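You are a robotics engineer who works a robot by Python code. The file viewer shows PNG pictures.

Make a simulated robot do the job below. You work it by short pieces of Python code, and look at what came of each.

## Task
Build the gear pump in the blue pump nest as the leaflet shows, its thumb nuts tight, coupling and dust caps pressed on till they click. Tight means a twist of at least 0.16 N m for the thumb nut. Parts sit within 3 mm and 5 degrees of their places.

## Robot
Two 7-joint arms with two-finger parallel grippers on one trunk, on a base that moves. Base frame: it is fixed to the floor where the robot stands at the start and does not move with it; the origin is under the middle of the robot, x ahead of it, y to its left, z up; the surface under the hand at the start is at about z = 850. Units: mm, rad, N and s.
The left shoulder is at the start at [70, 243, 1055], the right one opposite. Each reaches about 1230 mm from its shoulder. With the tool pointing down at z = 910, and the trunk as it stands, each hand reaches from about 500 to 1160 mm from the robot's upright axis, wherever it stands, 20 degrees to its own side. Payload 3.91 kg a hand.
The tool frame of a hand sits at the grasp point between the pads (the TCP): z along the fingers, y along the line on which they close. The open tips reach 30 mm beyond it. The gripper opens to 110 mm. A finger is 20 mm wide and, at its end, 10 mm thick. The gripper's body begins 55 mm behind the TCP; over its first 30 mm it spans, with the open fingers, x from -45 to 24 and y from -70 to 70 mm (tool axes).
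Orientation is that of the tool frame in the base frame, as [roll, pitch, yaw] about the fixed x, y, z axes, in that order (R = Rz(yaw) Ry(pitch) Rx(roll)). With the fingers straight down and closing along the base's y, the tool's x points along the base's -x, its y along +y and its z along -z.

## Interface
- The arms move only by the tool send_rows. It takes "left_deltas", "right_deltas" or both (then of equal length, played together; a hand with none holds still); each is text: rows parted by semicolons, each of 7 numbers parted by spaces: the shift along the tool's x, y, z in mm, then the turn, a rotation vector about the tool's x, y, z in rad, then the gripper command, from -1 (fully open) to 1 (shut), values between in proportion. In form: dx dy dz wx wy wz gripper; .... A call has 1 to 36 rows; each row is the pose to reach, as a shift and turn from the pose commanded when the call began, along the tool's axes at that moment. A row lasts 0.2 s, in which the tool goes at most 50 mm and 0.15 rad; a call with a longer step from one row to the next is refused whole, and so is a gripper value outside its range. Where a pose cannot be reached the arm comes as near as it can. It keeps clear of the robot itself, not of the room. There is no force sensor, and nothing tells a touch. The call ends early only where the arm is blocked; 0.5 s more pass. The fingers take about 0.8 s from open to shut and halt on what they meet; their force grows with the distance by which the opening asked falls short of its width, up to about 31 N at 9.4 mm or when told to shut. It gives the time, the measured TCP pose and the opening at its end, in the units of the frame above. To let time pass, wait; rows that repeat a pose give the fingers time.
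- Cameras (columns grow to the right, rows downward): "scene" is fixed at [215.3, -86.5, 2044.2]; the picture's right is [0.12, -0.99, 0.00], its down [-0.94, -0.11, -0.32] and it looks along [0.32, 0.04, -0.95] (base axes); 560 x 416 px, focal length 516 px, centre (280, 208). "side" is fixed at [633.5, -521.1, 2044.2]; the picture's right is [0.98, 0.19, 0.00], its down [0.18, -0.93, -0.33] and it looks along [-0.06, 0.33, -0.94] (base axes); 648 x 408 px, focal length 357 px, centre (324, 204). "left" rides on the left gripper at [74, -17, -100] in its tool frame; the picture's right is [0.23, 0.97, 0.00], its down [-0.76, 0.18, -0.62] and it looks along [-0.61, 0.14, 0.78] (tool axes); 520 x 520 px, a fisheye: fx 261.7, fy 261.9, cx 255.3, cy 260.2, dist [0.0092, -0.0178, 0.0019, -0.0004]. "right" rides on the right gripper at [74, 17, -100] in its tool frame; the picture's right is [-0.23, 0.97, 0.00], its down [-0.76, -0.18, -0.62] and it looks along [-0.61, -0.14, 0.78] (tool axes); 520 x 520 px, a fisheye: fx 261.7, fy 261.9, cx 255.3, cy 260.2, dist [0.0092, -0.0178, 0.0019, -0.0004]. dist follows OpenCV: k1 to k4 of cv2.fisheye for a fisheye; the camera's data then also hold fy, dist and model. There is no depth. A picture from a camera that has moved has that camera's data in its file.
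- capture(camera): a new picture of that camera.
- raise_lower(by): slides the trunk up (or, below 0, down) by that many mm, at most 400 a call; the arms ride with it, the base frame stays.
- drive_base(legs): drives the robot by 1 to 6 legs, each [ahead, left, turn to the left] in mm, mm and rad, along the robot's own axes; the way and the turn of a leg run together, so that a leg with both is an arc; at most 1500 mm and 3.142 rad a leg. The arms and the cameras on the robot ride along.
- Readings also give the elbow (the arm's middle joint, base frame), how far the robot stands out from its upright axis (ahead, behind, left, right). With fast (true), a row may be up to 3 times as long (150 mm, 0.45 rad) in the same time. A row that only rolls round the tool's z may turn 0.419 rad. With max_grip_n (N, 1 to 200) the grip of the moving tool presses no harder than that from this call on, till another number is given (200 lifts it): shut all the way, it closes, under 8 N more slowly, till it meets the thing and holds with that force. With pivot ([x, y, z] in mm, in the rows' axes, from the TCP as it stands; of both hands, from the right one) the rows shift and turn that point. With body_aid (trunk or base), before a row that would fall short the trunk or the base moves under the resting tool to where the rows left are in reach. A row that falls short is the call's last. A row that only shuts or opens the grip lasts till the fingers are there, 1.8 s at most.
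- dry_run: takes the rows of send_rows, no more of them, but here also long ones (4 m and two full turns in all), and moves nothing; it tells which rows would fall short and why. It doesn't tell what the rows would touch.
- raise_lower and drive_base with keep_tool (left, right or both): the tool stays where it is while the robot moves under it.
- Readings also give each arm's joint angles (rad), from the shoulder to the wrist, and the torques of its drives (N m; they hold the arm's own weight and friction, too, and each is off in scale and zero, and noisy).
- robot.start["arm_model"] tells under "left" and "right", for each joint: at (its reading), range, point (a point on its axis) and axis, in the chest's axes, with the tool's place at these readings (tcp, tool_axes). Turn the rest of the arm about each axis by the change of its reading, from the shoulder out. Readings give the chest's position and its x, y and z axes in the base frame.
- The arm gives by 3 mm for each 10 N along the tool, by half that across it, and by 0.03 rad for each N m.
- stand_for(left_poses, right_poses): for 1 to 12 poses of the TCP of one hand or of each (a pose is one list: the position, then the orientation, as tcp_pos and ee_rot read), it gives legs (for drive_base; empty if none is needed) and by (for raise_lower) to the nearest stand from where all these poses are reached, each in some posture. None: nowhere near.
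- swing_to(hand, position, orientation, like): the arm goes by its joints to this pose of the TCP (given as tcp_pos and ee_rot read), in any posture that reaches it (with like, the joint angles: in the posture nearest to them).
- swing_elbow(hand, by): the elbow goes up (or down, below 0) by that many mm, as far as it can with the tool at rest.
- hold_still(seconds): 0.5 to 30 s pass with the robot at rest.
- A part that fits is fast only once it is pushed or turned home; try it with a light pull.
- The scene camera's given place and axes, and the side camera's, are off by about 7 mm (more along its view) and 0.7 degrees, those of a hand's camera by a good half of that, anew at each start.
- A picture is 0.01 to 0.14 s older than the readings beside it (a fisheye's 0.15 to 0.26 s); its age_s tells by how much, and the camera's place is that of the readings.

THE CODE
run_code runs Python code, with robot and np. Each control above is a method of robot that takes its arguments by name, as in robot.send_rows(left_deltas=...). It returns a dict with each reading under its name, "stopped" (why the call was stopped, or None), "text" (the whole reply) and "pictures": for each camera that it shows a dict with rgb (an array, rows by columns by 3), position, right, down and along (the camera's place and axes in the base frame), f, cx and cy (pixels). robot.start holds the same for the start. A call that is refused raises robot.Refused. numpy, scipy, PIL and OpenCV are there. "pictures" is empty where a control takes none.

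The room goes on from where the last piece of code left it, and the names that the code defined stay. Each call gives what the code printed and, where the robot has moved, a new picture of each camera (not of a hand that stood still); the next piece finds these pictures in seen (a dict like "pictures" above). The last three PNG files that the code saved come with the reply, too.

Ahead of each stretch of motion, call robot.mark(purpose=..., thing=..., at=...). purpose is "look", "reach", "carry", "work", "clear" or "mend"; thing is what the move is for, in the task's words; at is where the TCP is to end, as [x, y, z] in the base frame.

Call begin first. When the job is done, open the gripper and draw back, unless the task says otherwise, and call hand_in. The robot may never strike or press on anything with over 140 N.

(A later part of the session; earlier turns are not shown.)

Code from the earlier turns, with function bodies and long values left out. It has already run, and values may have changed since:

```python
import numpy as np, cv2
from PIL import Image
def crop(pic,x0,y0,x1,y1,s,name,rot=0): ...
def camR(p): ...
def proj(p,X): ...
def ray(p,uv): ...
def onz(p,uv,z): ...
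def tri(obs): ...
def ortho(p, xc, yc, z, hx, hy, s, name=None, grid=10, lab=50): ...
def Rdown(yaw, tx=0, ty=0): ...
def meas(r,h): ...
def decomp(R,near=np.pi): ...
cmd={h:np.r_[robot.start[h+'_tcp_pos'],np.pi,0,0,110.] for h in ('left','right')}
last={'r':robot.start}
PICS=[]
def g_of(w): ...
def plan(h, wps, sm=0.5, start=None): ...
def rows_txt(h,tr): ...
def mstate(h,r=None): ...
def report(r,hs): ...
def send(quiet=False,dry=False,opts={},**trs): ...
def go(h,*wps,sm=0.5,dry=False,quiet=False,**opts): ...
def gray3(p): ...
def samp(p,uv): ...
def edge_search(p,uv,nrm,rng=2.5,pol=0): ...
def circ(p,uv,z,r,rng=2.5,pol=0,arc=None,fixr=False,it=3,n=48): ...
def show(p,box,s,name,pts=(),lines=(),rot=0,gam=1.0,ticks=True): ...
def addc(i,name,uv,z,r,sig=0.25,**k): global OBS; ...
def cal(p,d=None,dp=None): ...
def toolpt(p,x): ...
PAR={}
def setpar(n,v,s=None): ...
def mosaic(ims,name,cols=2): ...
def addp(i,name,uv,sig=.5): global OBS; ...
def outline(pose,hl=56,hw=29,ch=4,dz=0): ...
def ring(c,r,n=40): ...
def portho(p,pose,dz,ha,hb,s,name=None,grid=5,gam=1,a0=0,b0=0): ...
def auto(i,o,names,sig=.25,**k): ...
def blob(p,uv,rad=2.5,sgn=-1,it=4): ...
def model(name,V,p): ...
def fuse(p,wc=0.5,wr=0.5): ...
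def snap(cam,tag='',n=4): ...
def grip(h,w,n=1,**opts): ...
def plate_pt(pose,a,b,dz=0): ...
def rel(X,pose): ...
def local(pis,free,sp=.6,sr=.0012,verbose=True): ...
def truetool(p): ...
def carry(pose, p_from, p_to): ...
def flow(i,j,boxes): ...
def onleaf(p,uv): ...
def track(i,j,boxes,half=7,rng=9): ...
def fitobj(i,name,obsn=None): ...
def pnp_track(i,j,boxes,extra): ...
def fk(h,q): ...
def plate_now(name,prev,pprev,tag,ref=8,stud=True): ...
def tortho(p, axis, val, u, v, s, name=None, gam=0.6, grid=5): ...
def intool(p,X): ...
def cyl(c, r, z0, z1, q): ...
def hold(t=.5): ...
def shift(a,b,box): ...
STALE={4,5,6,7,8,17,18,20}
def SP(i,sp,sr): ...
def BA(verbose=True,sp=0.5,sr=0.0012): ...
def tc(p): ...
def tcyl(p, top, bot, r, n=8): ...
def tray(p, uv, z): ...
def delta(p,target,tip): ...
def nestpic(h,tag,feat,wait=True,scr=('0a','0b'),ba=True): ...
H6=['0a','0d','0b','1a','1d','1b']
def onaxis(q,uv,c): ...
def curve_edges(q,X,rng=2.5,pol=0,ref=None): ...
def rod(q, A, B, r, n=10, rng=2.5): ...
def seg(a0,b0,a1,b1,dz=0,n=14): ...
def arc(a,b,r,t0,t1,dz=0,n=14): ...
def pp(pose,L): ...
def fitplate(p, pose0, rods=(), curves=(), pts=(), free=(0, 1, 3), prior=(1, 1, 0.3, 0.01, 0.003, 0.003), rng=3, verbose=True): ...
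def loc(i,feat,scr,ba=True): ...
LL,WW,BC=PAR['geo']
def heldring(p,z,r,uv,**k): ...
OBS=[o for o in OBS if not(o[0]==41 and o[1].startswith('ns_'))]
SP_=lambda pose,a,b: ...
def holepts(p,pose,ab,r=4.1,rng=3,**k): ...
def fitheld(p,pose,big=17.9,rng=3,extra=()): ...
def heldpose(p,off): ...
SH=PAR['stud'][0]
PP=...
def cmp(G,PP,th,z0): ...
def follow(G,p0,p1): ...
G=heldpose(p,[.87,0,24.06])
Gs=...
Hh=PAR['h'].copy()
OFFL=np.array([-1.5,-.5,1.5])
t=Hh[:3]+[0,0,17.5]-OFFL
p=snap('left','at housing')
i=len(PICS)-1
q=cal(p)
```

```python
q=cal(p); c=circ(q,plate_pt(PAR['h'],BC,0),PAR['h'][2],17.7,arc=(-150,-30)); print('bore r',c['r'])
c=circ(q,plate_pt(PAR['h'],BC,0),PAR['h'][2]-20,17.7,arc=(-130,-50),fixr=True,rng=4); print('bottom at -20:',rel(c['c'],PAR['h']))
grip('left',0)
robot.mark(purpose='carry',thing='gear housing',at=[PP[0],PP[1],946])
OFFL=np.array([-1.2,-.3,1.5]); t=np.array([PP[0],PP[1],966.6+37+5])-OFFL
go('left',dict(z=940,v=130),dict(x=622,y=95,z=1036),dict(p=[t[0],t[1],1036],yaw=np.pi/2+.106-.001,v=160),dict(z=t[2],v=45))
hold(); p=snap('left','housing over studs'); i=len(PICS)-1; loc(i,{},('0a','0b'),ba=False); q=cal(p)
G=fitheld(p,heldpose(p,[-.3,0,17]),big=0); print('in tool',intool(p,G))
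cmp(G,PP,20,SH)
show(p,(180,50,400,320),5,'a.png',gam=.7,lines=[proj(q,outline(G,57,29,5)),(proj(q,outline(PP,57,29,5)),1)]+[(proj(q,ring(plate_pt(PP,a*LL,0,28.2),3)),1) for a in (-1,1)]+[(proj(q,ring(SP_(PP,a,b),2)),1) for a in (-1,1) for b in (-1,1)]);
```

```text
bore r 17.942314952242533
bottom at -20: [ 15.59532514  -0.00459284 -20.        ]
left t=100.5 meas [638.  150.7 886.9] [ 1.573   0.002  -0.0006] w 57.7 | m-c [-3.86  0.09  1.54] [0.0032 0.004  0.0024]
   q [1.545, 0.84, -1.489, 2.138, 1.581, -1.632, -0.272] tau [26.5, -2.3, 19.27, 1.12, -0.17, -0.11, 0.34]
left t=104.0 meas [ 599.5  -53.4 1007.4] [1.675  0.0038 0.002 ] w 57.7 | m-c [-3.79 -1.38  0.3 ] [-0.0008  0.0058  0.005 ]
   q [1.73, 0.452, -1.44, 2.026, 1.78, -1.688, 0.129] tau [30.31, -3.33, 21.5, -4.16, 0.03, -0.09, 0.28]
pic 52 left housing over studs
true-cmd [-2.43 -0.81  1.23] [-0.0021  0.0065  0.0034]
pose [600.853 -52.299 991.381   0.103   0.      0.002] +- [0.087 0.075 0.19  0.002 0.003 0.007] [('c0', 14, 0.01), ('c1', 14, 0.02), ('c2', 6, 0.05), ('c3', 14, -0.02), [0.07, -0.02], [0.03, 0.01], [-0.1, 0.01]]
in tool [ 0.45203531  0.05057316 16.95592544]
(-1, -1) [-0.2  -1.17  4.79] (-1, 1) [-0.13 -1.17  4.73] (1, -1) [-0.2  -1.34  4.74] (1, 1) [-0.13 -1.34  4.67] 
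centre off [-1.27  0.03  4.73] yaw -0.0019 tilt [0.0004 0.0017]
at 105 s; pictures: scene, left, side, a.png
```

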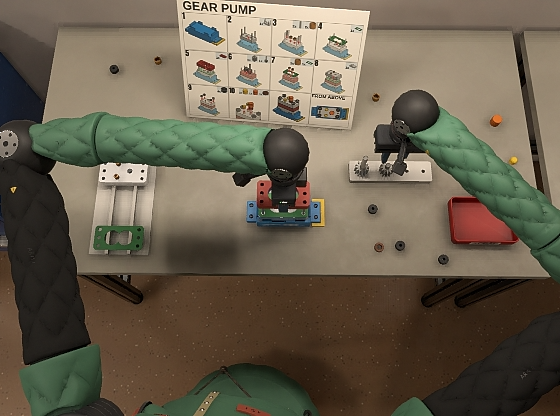

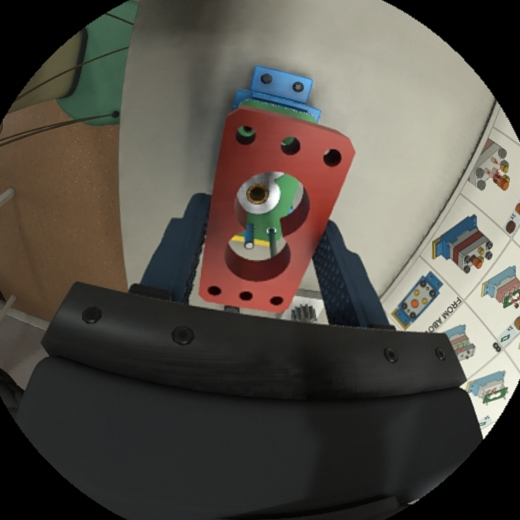

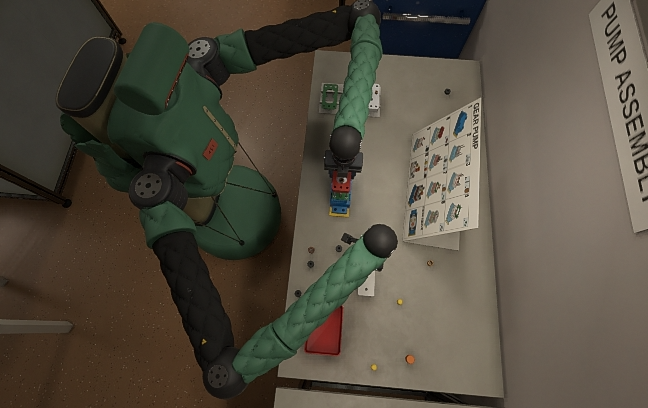

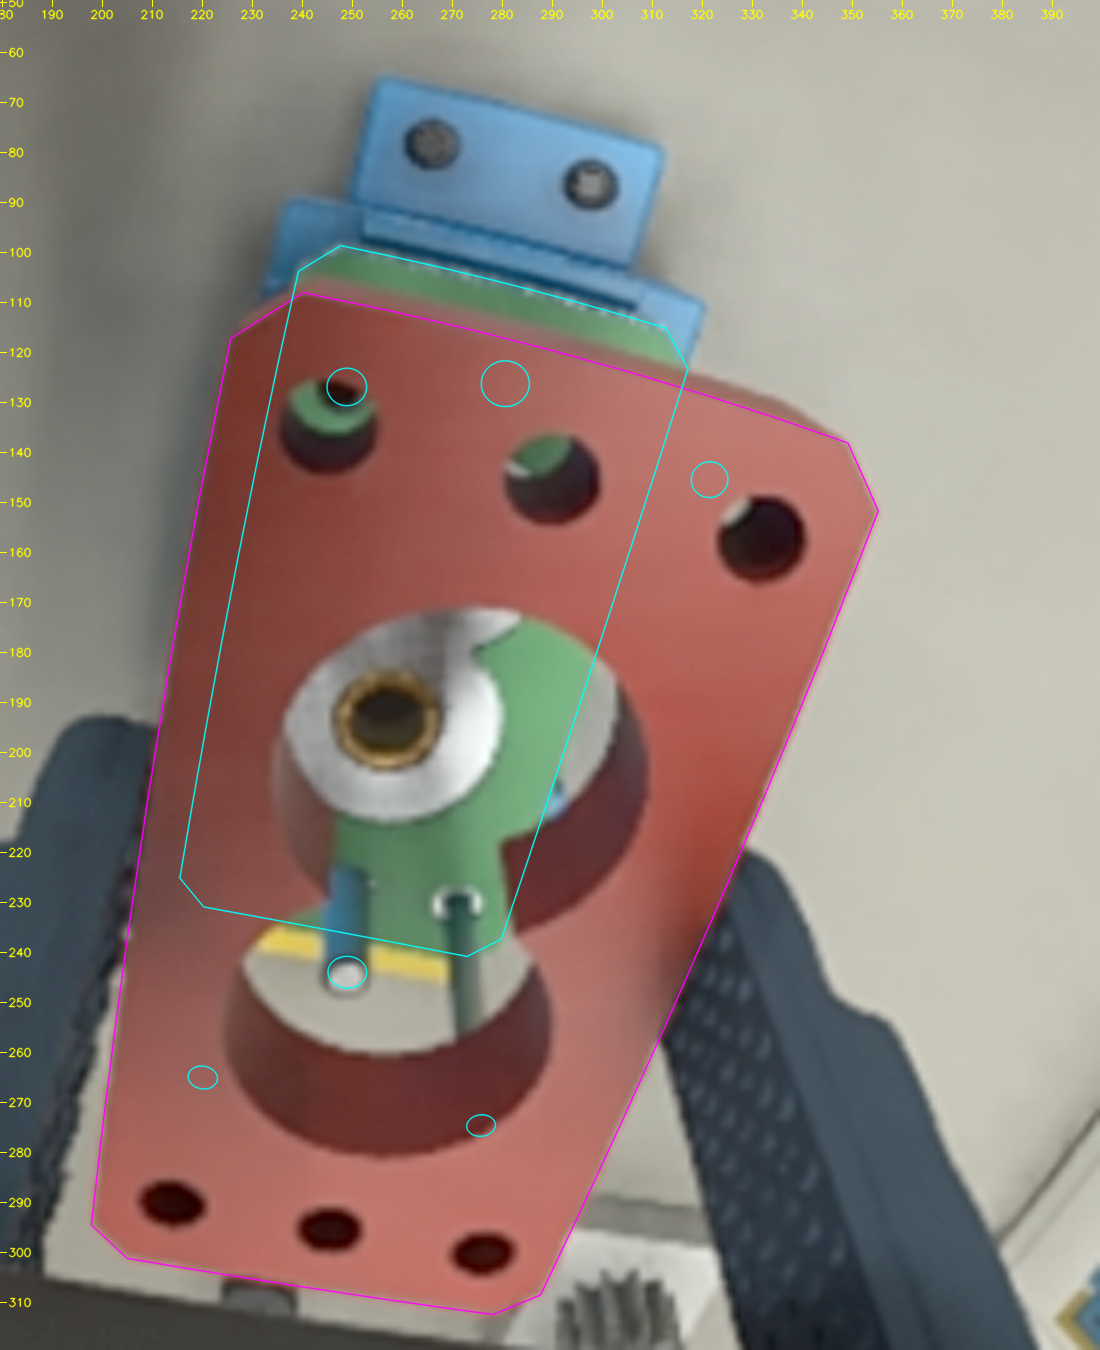

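```python
pG=p; G0=G.copy()
cb=circ(q,plate_pt(PP,BC,0),PP[2],8.6,rng=2,pol=1); cs=circ(q,SP_(PP,-1,-1),PP[2]+SH,2.9,rng=2,pol=1,arc=(-170,-10),fixr=True); print(cb['uv'],cb['r'],cs['uv'])
PP=fitplate(p,PP,rods=[(LL,WW,4,24,2.5)],pts=[((-LL,-WW,SH),cs['uv'],.3),((BC,0,0),cb['uv'],.4)],prior=(.5,.5,.3,.004,1,1))
cmp(G,PP,20,SH)
d=PP[:3]+[0,0,SH]-plate_pt(G,0,0,-20)
go('left',dict(dx=d[0],dy=d[1],dyaw=PP[3]-G[3],dz=-2,t=.4),dict(dz=-9,v=14),dict(dz=-21,v=25),sm=.2)
hold(); p=snap('left','housing above dowels'); i=len(PICS)-1; loc(i,{},('0a','0b'),ba=False); q=cal(p)
print('in-hand shift',shift(pG,p,(338,130,360,158)),shift(pG,p,(194,284,206,304)))
G=carry(G0,pG,p); cmp(G,PP,20,28.2)
def showpl(p,G,name='a.png'):
    q=cal(p); show(p,(180,50,400,320),5,name,gam=.7,lines=[proj(q,outline(G,57,29,5)),(proj(q,outline(PP,57,29,5)),1)]+[(proj(q,ring(plate_pt(PP,a*LL,0,28.2),3)),1) for a in (-1,1)]+[(proj(q,ring(SP_(PP,a,b),2)),1) for a in (-1,1) for b in (-1,1)])
showpl(p,G)
```

```text
[257.11961501 193.95182772] 9.288820830149602 [248.15938941 126.36729123]
pose [601.689 -52.243 907.423   0.104] +- [0.107 0.16  0.002] [('rod+45+19', 10, 0.01), [0.03, 0.15], [0.02, -0.45]]
(-1, -1) [-0.08 -0.79  4.79] (-1, 1) [-0.01 -0.79  4.73] (1, -1) [-0.08 -0.95  4.74] (1, 1) [-0.01 -0.95  4.67] 
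centre off [-0.87 -0.05  4.73] yaw -0.0017 tilt [0.0004 0.0017]
left t=107.0 meas [602.4 -53.5 977.4] [1.675  0.0038 0.002 ] w 57.7 | m-c [-1.76 -1.52  2.3 ] [-0.0025  0.0058  0.005 ]
   q [1.695, 0.454, -1.463, 2.037, 1.733, -1.667, 0.131] tau [30.74, -2.75, 21.54, -2.05, -0.01, -0.05, 0.09]
pic 53 left housing above dowels
true-cmd [-1.18 -0.94  2.53] [-0.0032  0.0054  0.004 ]
in-hand shift [ 0.02 -0.05] [0.41 0.14]
(-1, -1) [0.28 1.25 5.08] (-1, 1) [0.32 1.25 4.99] (1, -1) [0.28 1.16 5.12] (1, 1) [0.32 1.16 5.03] 
centre off [ 1.23 -0.17  5.05] yaw -0.0011 tilt [-0.0007  0.0023]
at 108 s; pictures: scene, left, side, a.png
```

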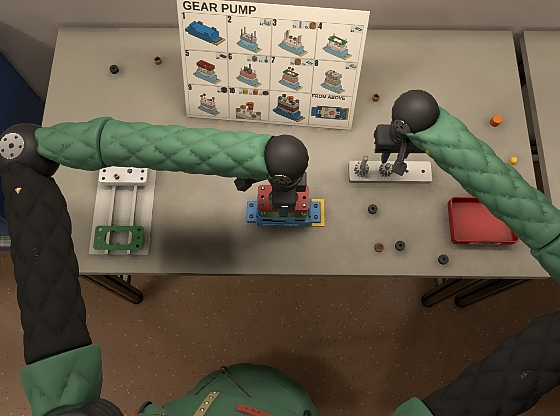

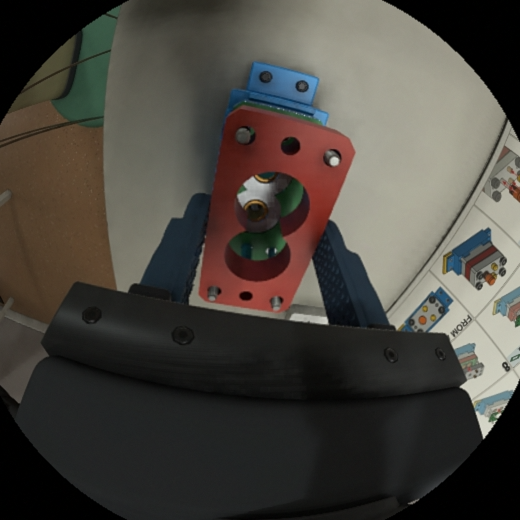

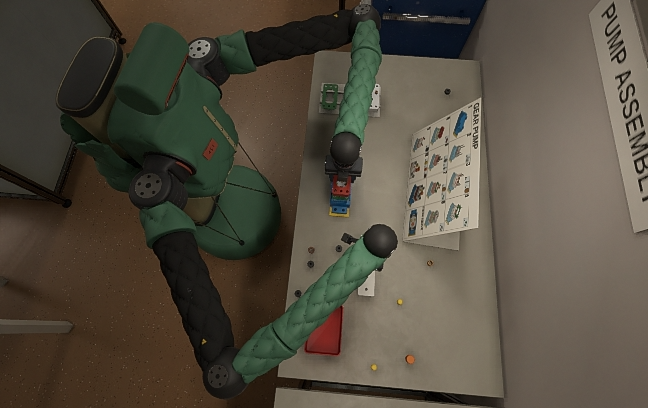

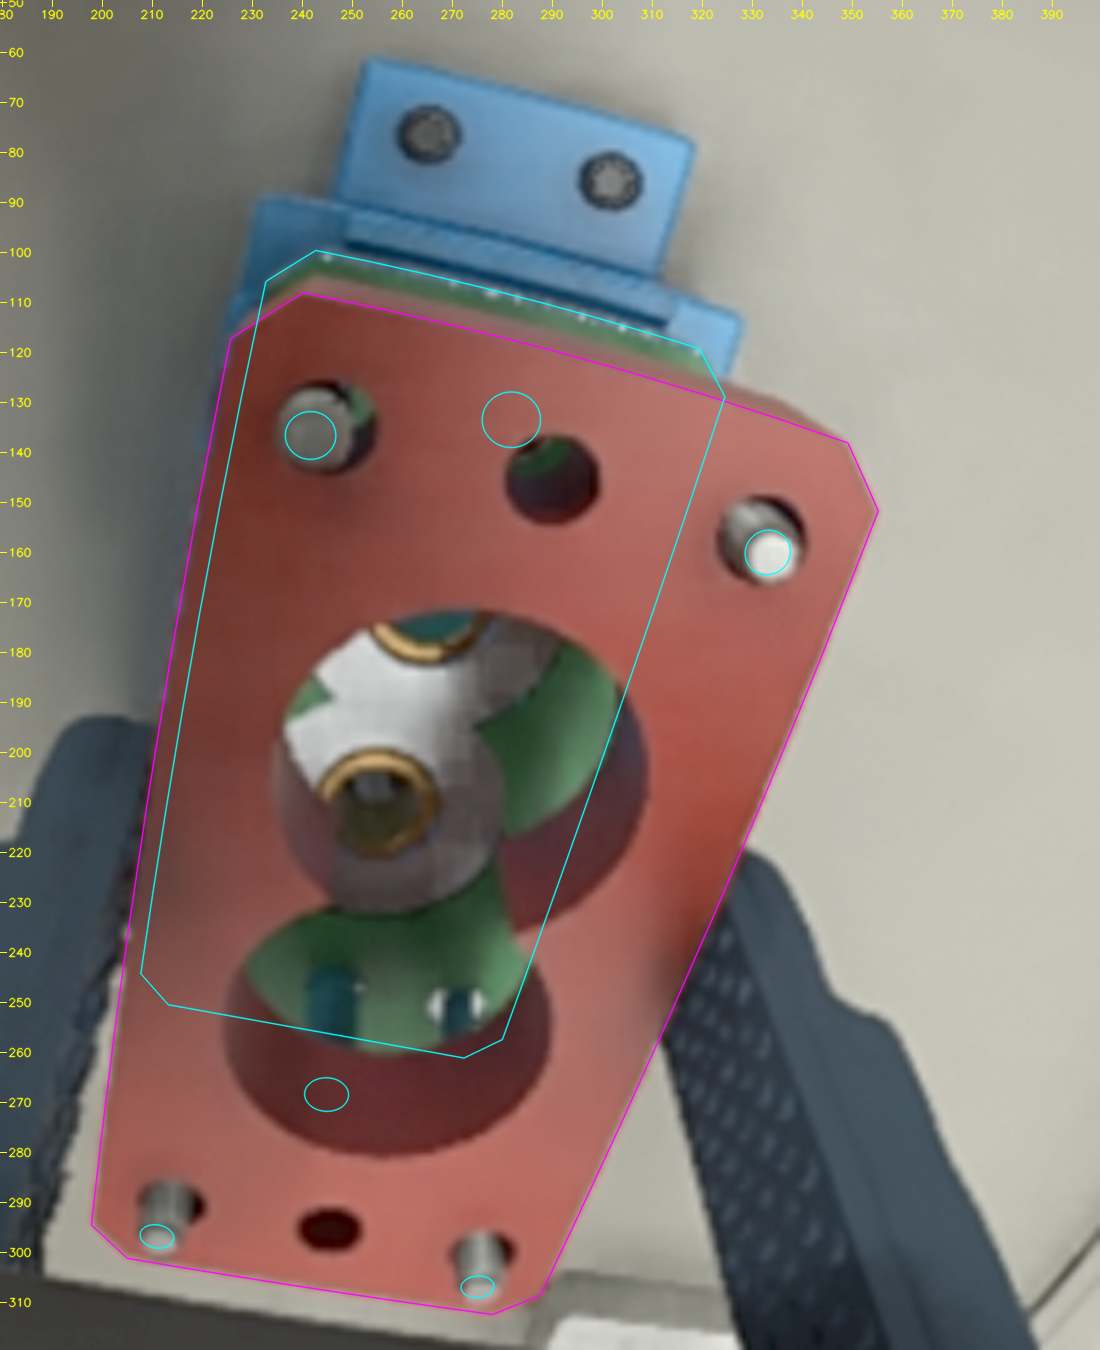

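```python
go('left',dict(dx=-1.0,dy=.1,dz=-2,t=.4),dict(dz=-10,v=14),sm=.2)
m=mstate('left')-cmd['left']; tau=last['r']['left_joint torques']
if m[2]<3.6 and abs(tau[5])<.6 and abs(tau[4])<.6:
    go('left',dict(dz=-17,v=25),dict(dz=-3.2,v=12),sm=.2)
hold(); p=snap('left','housing down'); i=len(PICS)-1; loc(i,{},('0a','0b'),ba=False); q=cal(p)
print('in-hand shift',shift(pG,p,(340,135,360,156)),shift(pG,p,(194,284,204,304)))
G=carry(G0,pG,p); cmp(G,PP,20,1.5); showpl(p,G)
```

```text
left t=109.1 meas [600.6 -50.5 964. ] [1.675  0.0038 0.002 ] w 57.7 | m-c [-2.56  1.38  0.9 ] [-0.0025  0.0058  0.005 ]
   q [1.681, 0.457, -1.471, 2.046, 1.716, -1.656, 0.133] tau [30.69, -2.09, 21.6, -2.85, 0.09, -0.01, 0.19]
left t=110.5 meas [600.9 -51.3 946. ] [1.676  0.0018 0.0018] w 57.7 | m-c [-2.26  0.58  3.1 ] [-0.0015  0.0038  0.0048]
   q [1.662, 0.459, -1.494, 2.053, 1.688, -1.637, 0.136] tau [29.0, -4.2, 16.73, 1.36, 0.68, -0.5, 0.09]
pic 54 left housing down
true-cmd [-1.44 -0.34  3.55] [-0.0012  0.0036  0.0034]
in-hand shift [0.15 0.47] [ 0.02 -0.29]
(-1, -1) [-0.44 -0.01  0.5 ] (-1, 1) [-0.48 -0.01  0.42] (1, -1) [-0.44  0.08  0.71] (1, 1) [-0.48  0.08  0.63] 
centre off [-0.01  0.46  0.57] yaw 0.0009 tilt [-0.0025  0.0017]
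at 111 s; pictures: scene, left, side, a.png
```

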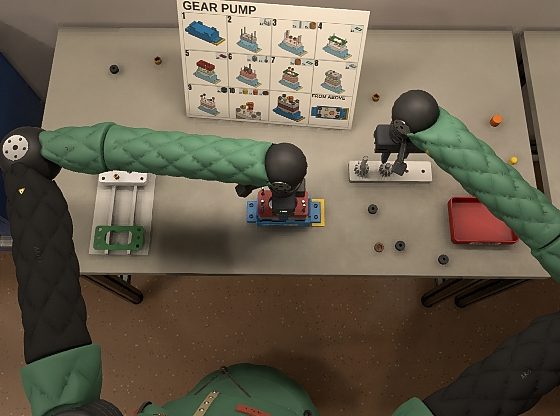

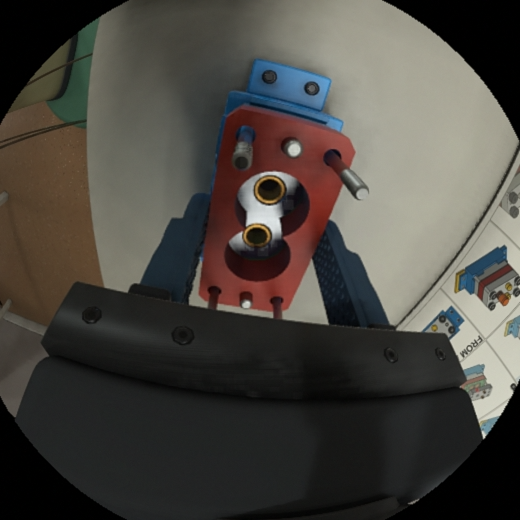

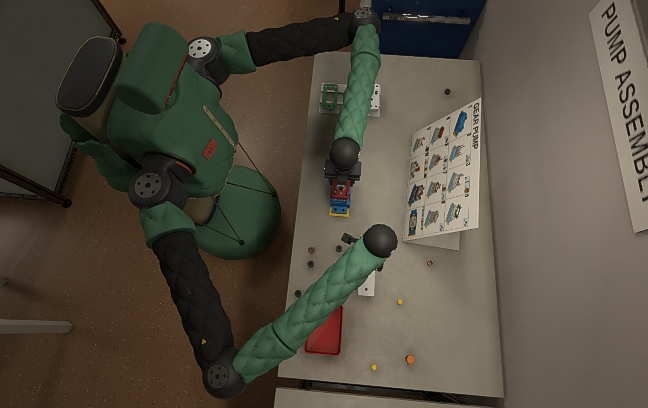

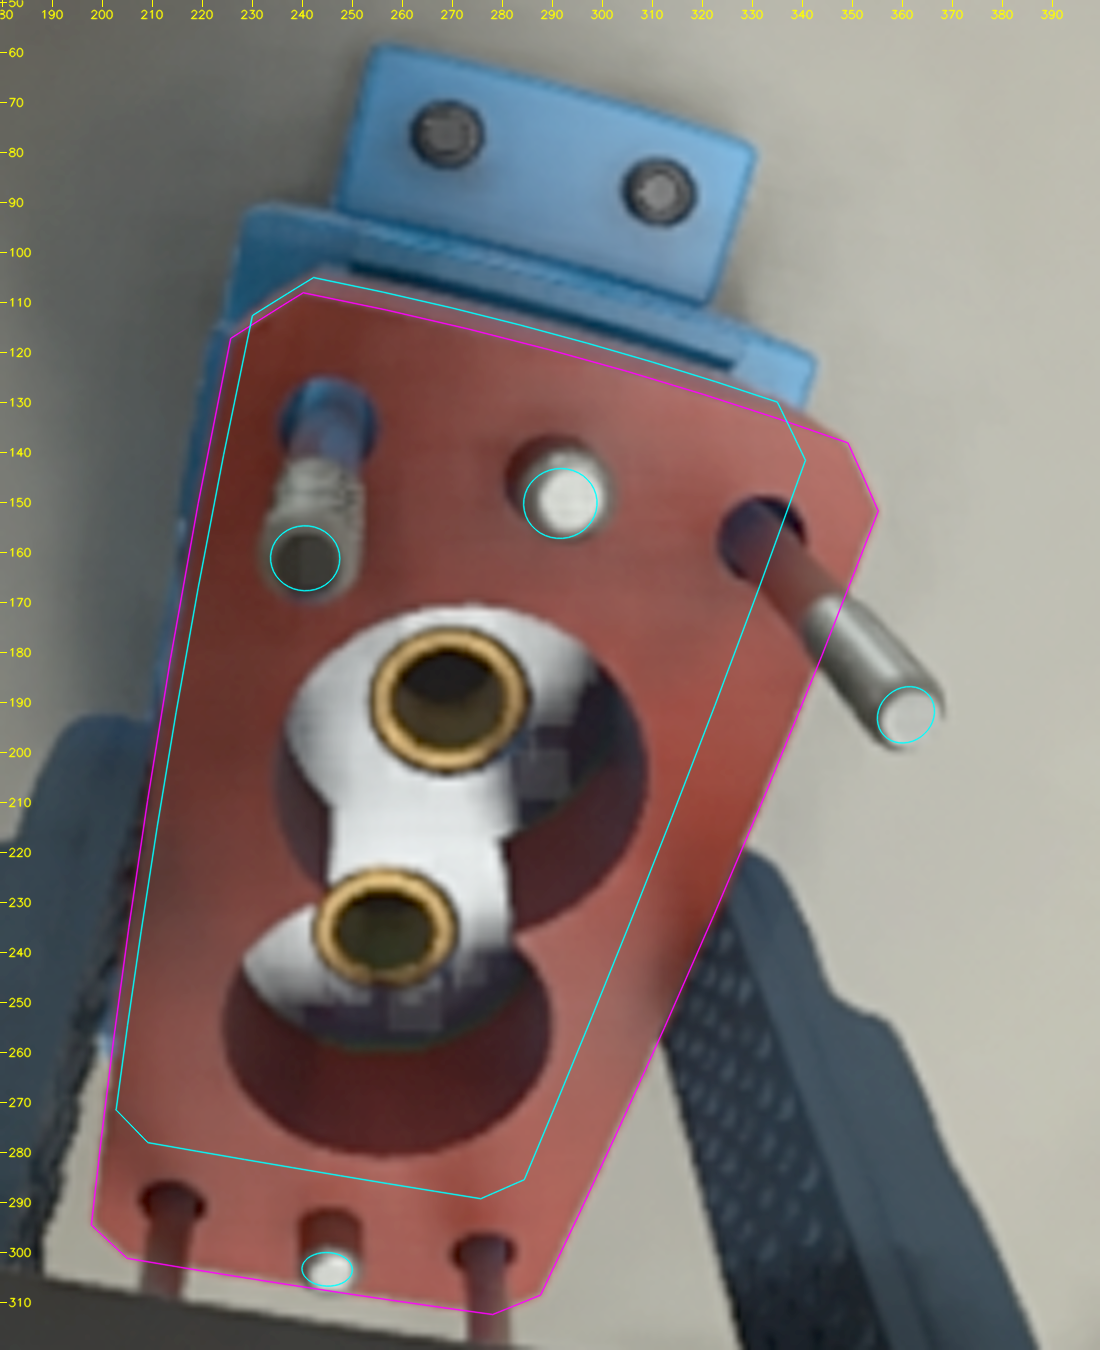

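```python
HS=G.copy(); HTOP=G[2]; print(HTOP)
i=45; p=PICS[i]
addc(i,'nut1',PAR['nut1'],PAR['nut1'][2],3.2,.3,rng=4,pol=1); addc(i,'drv',PAR['drv'],PAR['drv'][2],4.9,.4,rng=3); addc(i,'idl',PAR['idl'],PAR['idl'][2],4.8,.4,rng=3); X=model('ns_1b',PAR,p); addc(i,'ns_1b',X,X[2],5,.4,rng=4,pol=1)
BA(['idl','drv']); tc(p)
def gortho(p,c,z,h=22,s=14,gam=.8,yaw=0): return portho(cal(p),np.array([c[0],c[1],z,yaw]),0,h,h,s,None,grid=5,gam=gam)
mosaic([gortho(PICS[k],PAR[n_],888,s=11) for n_ in ('idl','drv') for k in (45,21,27)],'a.png',3)
show(p,(215,135,380,225),9,'b.png',gam=.8,pts=[o[2] for o in OBS if o[0]==45]);
```

```text
929.4907615629954
45 nut1 [268.27  49.93] [ 634.41 -264.68  864.09] r 3.38 rms 0.06
45 drv [356.87 206.15] [ 727.48 -229.16  941.54] r 4.72 rms 0.05
45 idl [251.6  196.31] [ 734.31 -289.01  900.99] r 5.88 rms 0.12
45 ns_1b [431.97  53.27] [ 626.   -128.34  862.57] r 5.23 rms 0.16
cost 220.2 n 726
idl [ 733.588 -288.809  901.224] +- [0.372 0.261 0.651]
drv [ 727.192 -229.101  941.651] +- [0.338 0.287 0.583]
left [-4.8383 -3.3346  5.6032 -0.003  -0.0003  0.0032] +- [0.2751 0.2588 0.4668 0.0014 0.0013 0.0009]
right [-1.8072  1.7253 -2.8159 -0.0032  0.0054  0.0056] +- [0.286  0.213  0.463  0.001  0.0013 0.0008]
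 pic 52 rms 0.08 [ 0.8096 -0.2734  0.0451 -0.0002 -0.0007 -0.0003] []
 pic 53 rms 0.07 [ 0.557   0.5651  0.0489  0.0004 -0.0004 -0.0002] []
 pic 54 rms 0.08 [ 0.8493  0.3803  0.0608  0.0002 -0.0004 -0.0003] []
true-cmd [-2.17  0.46  3.83] [ 0.0002 -0.0015 -0.0013]
at 111 s; pictures: a.png, b.png
```

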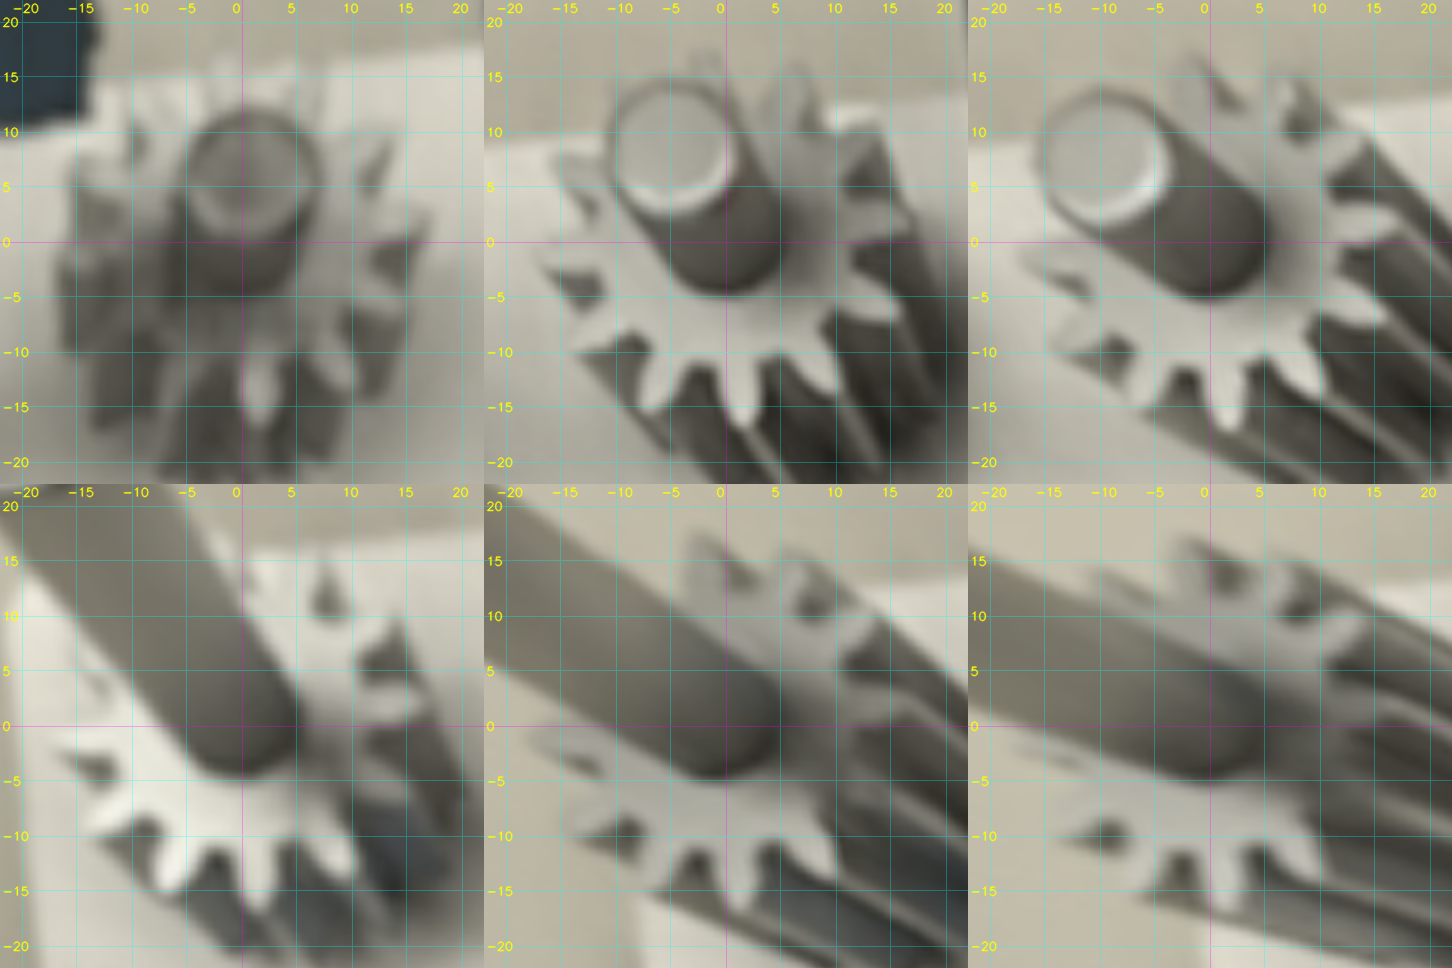

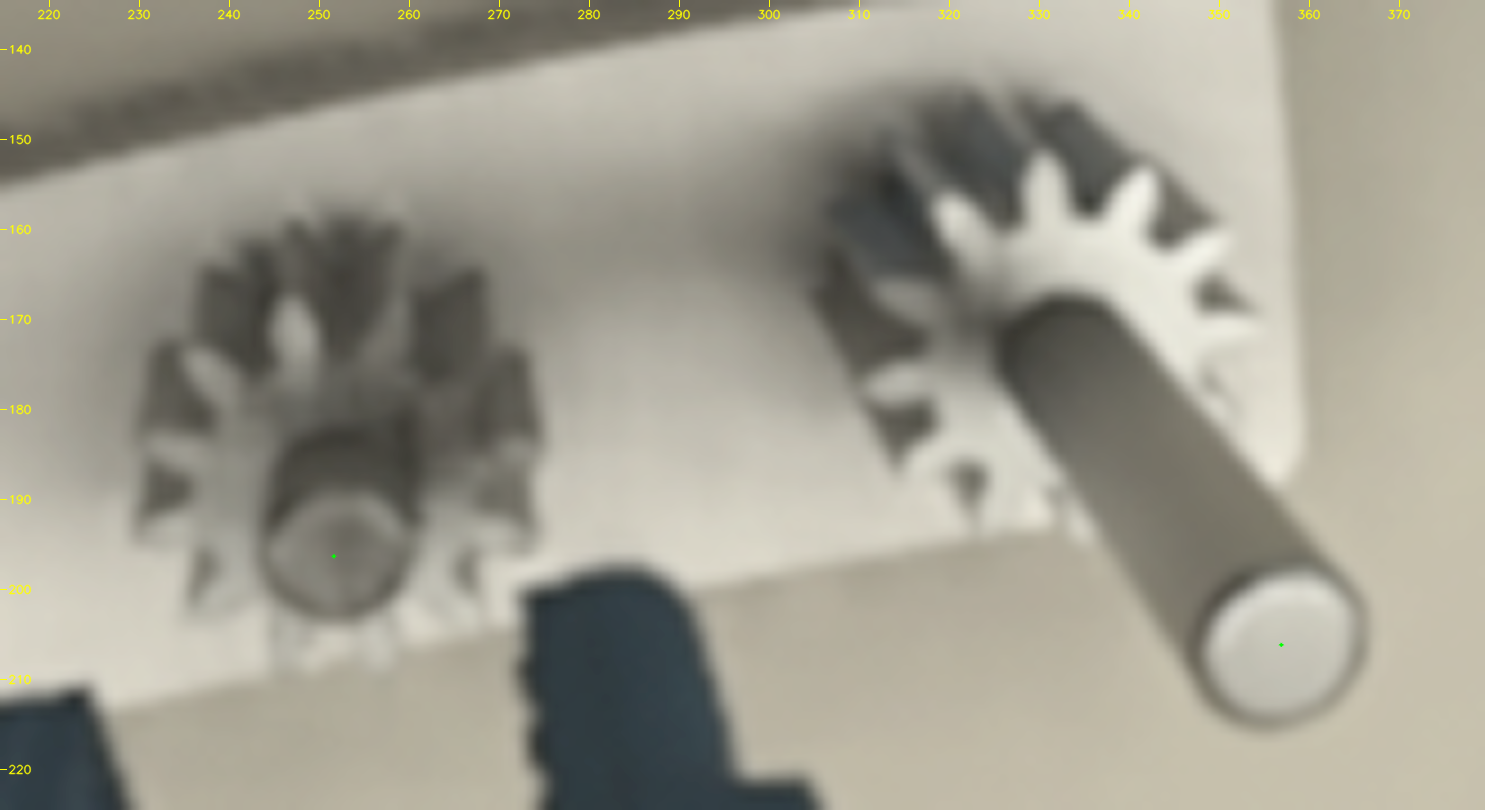

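```python
q=cal(PICS[27]); c=PAR['idl']; L=[]
for k in range(12):
    a=.11+k*np.pi/6; L.append(proj(q,np.array([[c[0]+17*np.cos(a),c[1]+17*np.sin(a),z] for z in np.linspace(865,888.3,5)])))
show(PICS[27],(300,150,440,235),10,'b.png',gam=.8,lines=L+[(proj(q,ring([*PAR['dw1'][:2],865],4)),1)]+cyl(c,5.6,888.3,c[2]-.8,q))
c=circ(cal(PICS[2]),(219.3,217.8),863,6.2,rng=1.5,pol=1); setpar('bu4',c['c'],[10,10,.7]); addp(2,'bu4',c['uv'],.4); print(c['c'])
robot.mark(purpose='clear',thing='gear housing',at=[602,-52,985])
grip('left',76)
b4=PAR['bu4']; I_=PAR['idl']
d=delta(PICS[45],I_,[0,0,19]); print(d)
tl=plan('left',[dict(dz=35,v=110),dict(x=608,y=70,z=1005),dict(x=850,y=330,z=1000,w=32),dict(p=[b4[0]+2,b4[1]+2,975]),dict(z=935,v=90)])
tr=plan('right',[dict(t=2.2),dict(dx=d[0],dy=d[1],dz=-10,v=40),dict(dz=d[2]+10,v=45)])
send(left=tl,right=tr,dry=True)
robot.mark(purpose='reach',thing='idler gear',at=[I_[0],I_[1],920])
send(left=tl,right=tr); hold()
pl=snap('left','above bushing 4'); il=len(PICS)-1; p=snap('right','at idler'); i=len(PICS)-1
addc(i,'nut1',PAR['nut1'],PAR['nut1'][2],3.2,.3,rng=4,pol=1); addc(i,'drv',PAR['drv'],PAR['drv'][2],4.8,.4,rng=4); local([i],[],verbose=False); addc(i,'idl',PAR['idl'],PAR['idl'][2],4.8,.4,rng=2)
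BA(['idl','drv']); tc(p); print(intool(p,PAR['idl'])); q=cal(p)
show(p,(200,160,310,260),11,'a.png',gam=.7,lines=cyl(PAR['idl'],5.6,888.3,PAR['idl'][2]-.8,q),pts=[o[2] for o in OBS if o[0]==i]);
```

```text
[983.72692122 327.27279875 863.        ]
left t=111.8 meas [600.9 -52.6 943.8] [1.676  0.0038 0.002 ] w 75.6 | m-c [-2.26 -0.72  0.9 ] [-0.0015  0.0058  0.005 ]
   q [1.66, 0.459, -1.496, 2.054, 1.686, -1.637, 0.138] tau [29.91, -2.41, 20.2, -1.3, -0.11, -0.08, 0.24]
[ -0.31953289  -0.47785607 -43.61079686]
22 rows; every row is in reach
left t=116.6 meas [982.5 327.7 936.9] [ 1.677   0.0005 -0.0046] w 31.6 | m-c [-3.23 -1.57  1.9 ] [-0.0005  0.0025 -0.0016]
   q [1.635, 0.653, -1.513, 1.168, 1.573, -1.669, -0.949] tau [36.25, -3.83, 19.64, 1.76, 0.0, -0.06, 0.24]
right t=116.6 meas [ 731.5 -289.2  919.6] [ 3.2502  0.0008 -0.0019] w 25.8 | m-c [-4.24  0.04  3.21] [-0.0014  0.0008 -0.0019]
   q [1.574, 0.979, -1.445, 1.925, -1.534, 1.682, -2.304] tau [31.4, -0.41, 14.57, -1.87, -0.45, -0.08, 0.53]
pic 55 left above bushing 4
pic 56 right at idler
56 nut1 [275.6   41.05] [ 632.89 -264.22  864.22] r 3.43 rms 0.05
56 drv [392.53 255.09] [ 726.53 -228.44  941.65] r 5.38 rms 0.09
56 idl [254.57 229.73] [ 733.27 -288.89  901.22] r 5.78 rms 0.09
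cost 224.3 n 734
idl [ 733.464 -288.748  901.216] +- [0.357 0.237 0.626]
drv [ 727.111 -228.992  941.667] +- [0.333 0.269 0.57 ]
left [-4.8435 -3.3146  5.6007 -0.0029 -0.0003  0.0033] +- [0.275  0.2583 0.4666 0.0014 0.0013 0.0009]
right [-1.8532  1.7072 -2.8023 -0.0034  0.0056  0.0057] +- [0.2841 0.2107 0.4626 0.001  0.0013 0.0008]
 pic 53 rms 0.07 [ 0.5465  0.5701  0.0471  0.0004 -0.0004 -0.0002] []
 pic 54 rms 0.08 [ 0.8361  0.3859  0.0588  0.0002 -0.0004 -0.0003] []
 pic 56 rms 0.16 [ 0.6795 -0.3608 -0.0497 -0.     -0.0001  0.    ] []
true-cmd [-2.57 -1.03  3.45] [ 0.0004  0.0004 -0.0013]
[-0.43869782  1.47855674 18.6282541 ]
at 117 s; pictures: scene, right, left, side, b.png, a.png
```

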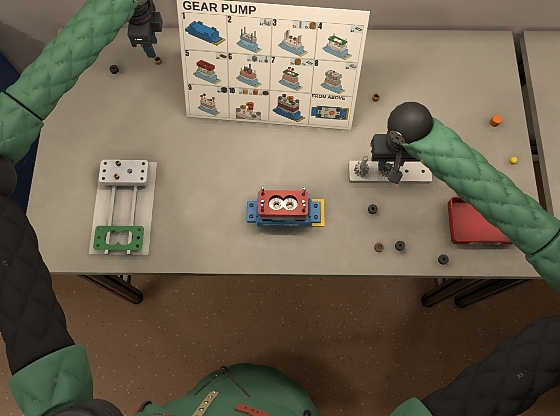

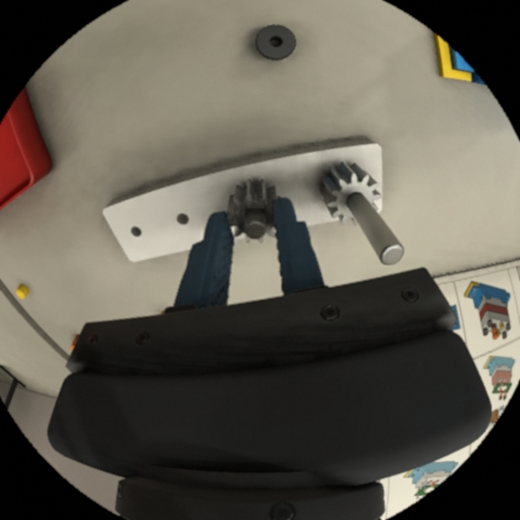

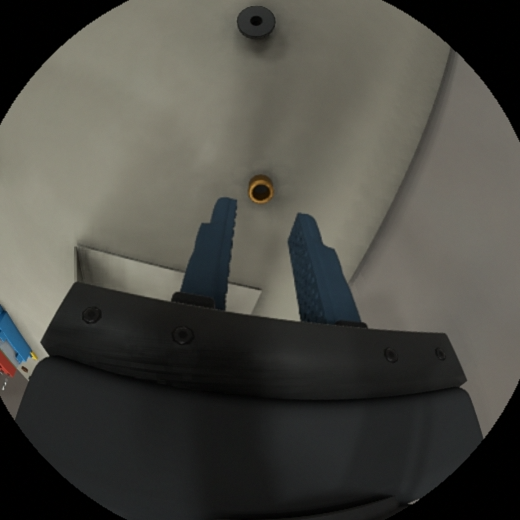

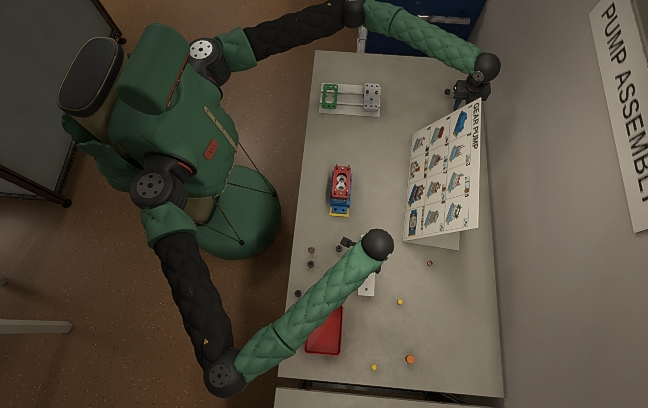

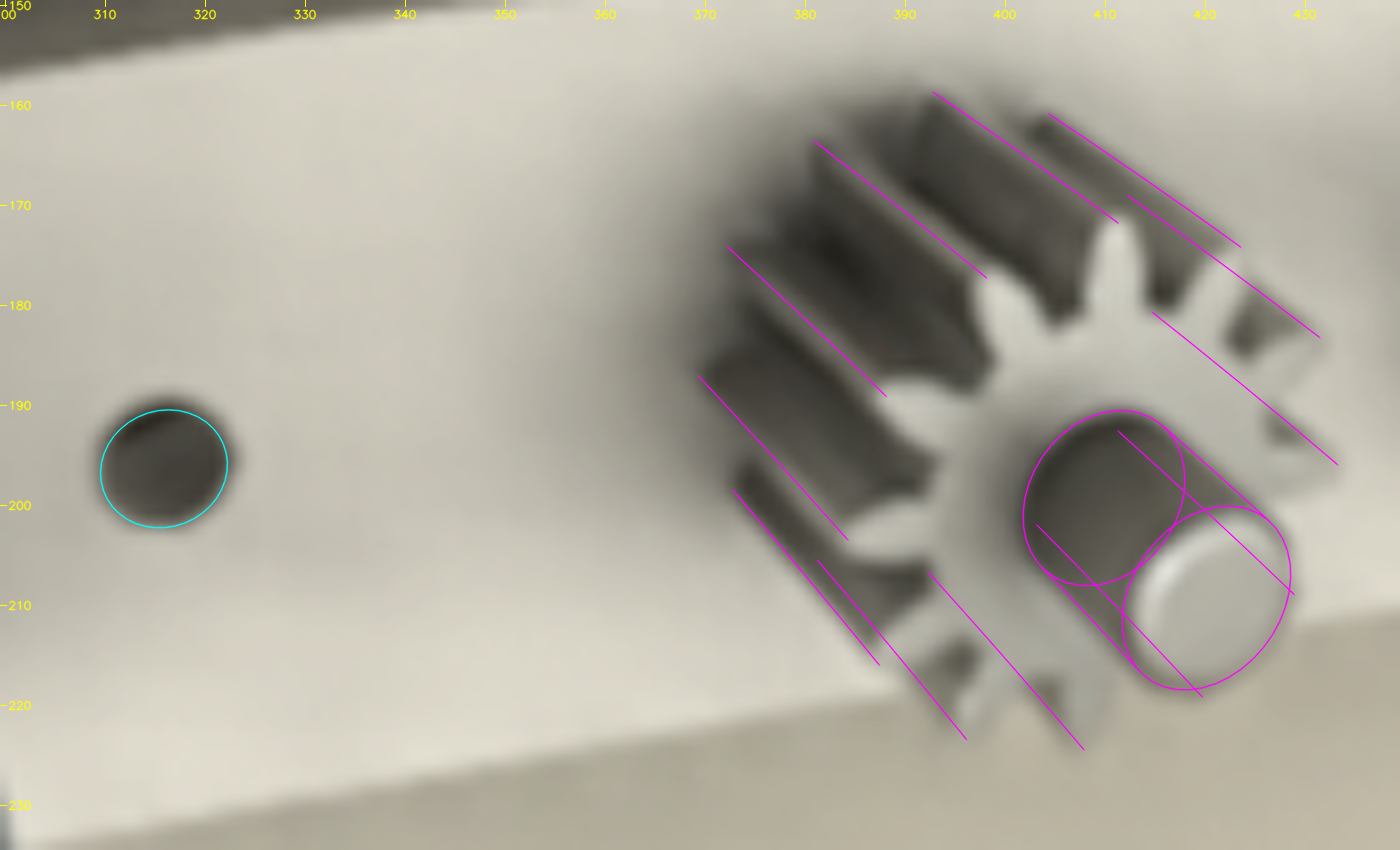

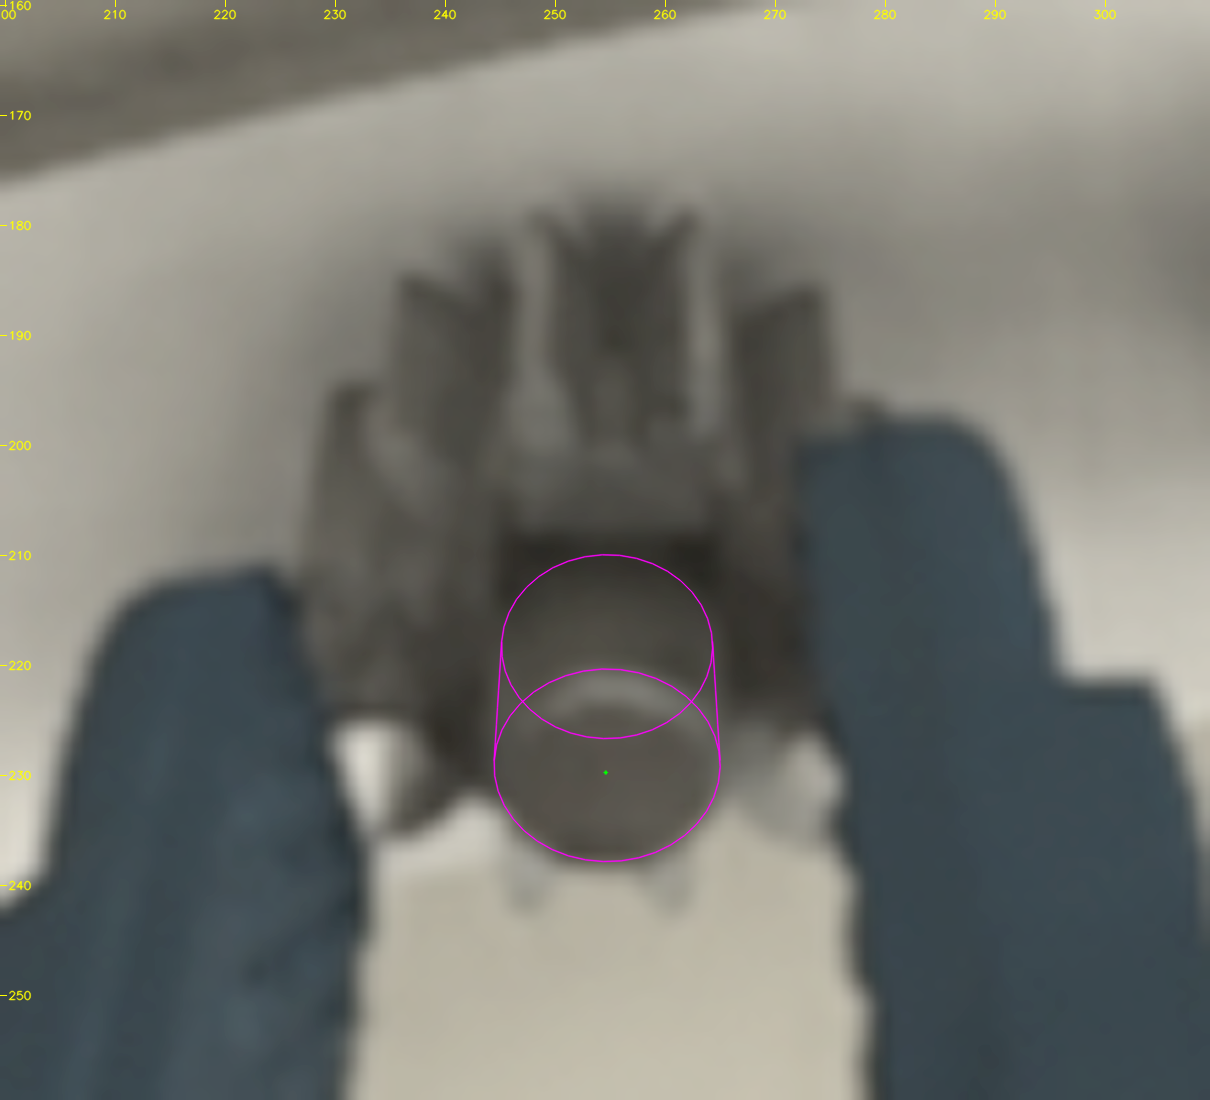

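```python
Image.fromarray(cv2.resize(seen['scene']['rgb'],None,fx=2.5,fy=2.5,interpolation=cv2.INTER_CUBIC)).save('a.png')
show(PICS[56],(0,0,520,520),2,'b.png',gam=.8)
show(PICS[55],(0,0,520,520),2,'c.png',gam=.8)
import glob; print(sorted(glob.glob('*.png')))
```

```text
['a.png', 'b.png', 'c.png']
at 117 s; pictures: a.png, b.png, c.png
```

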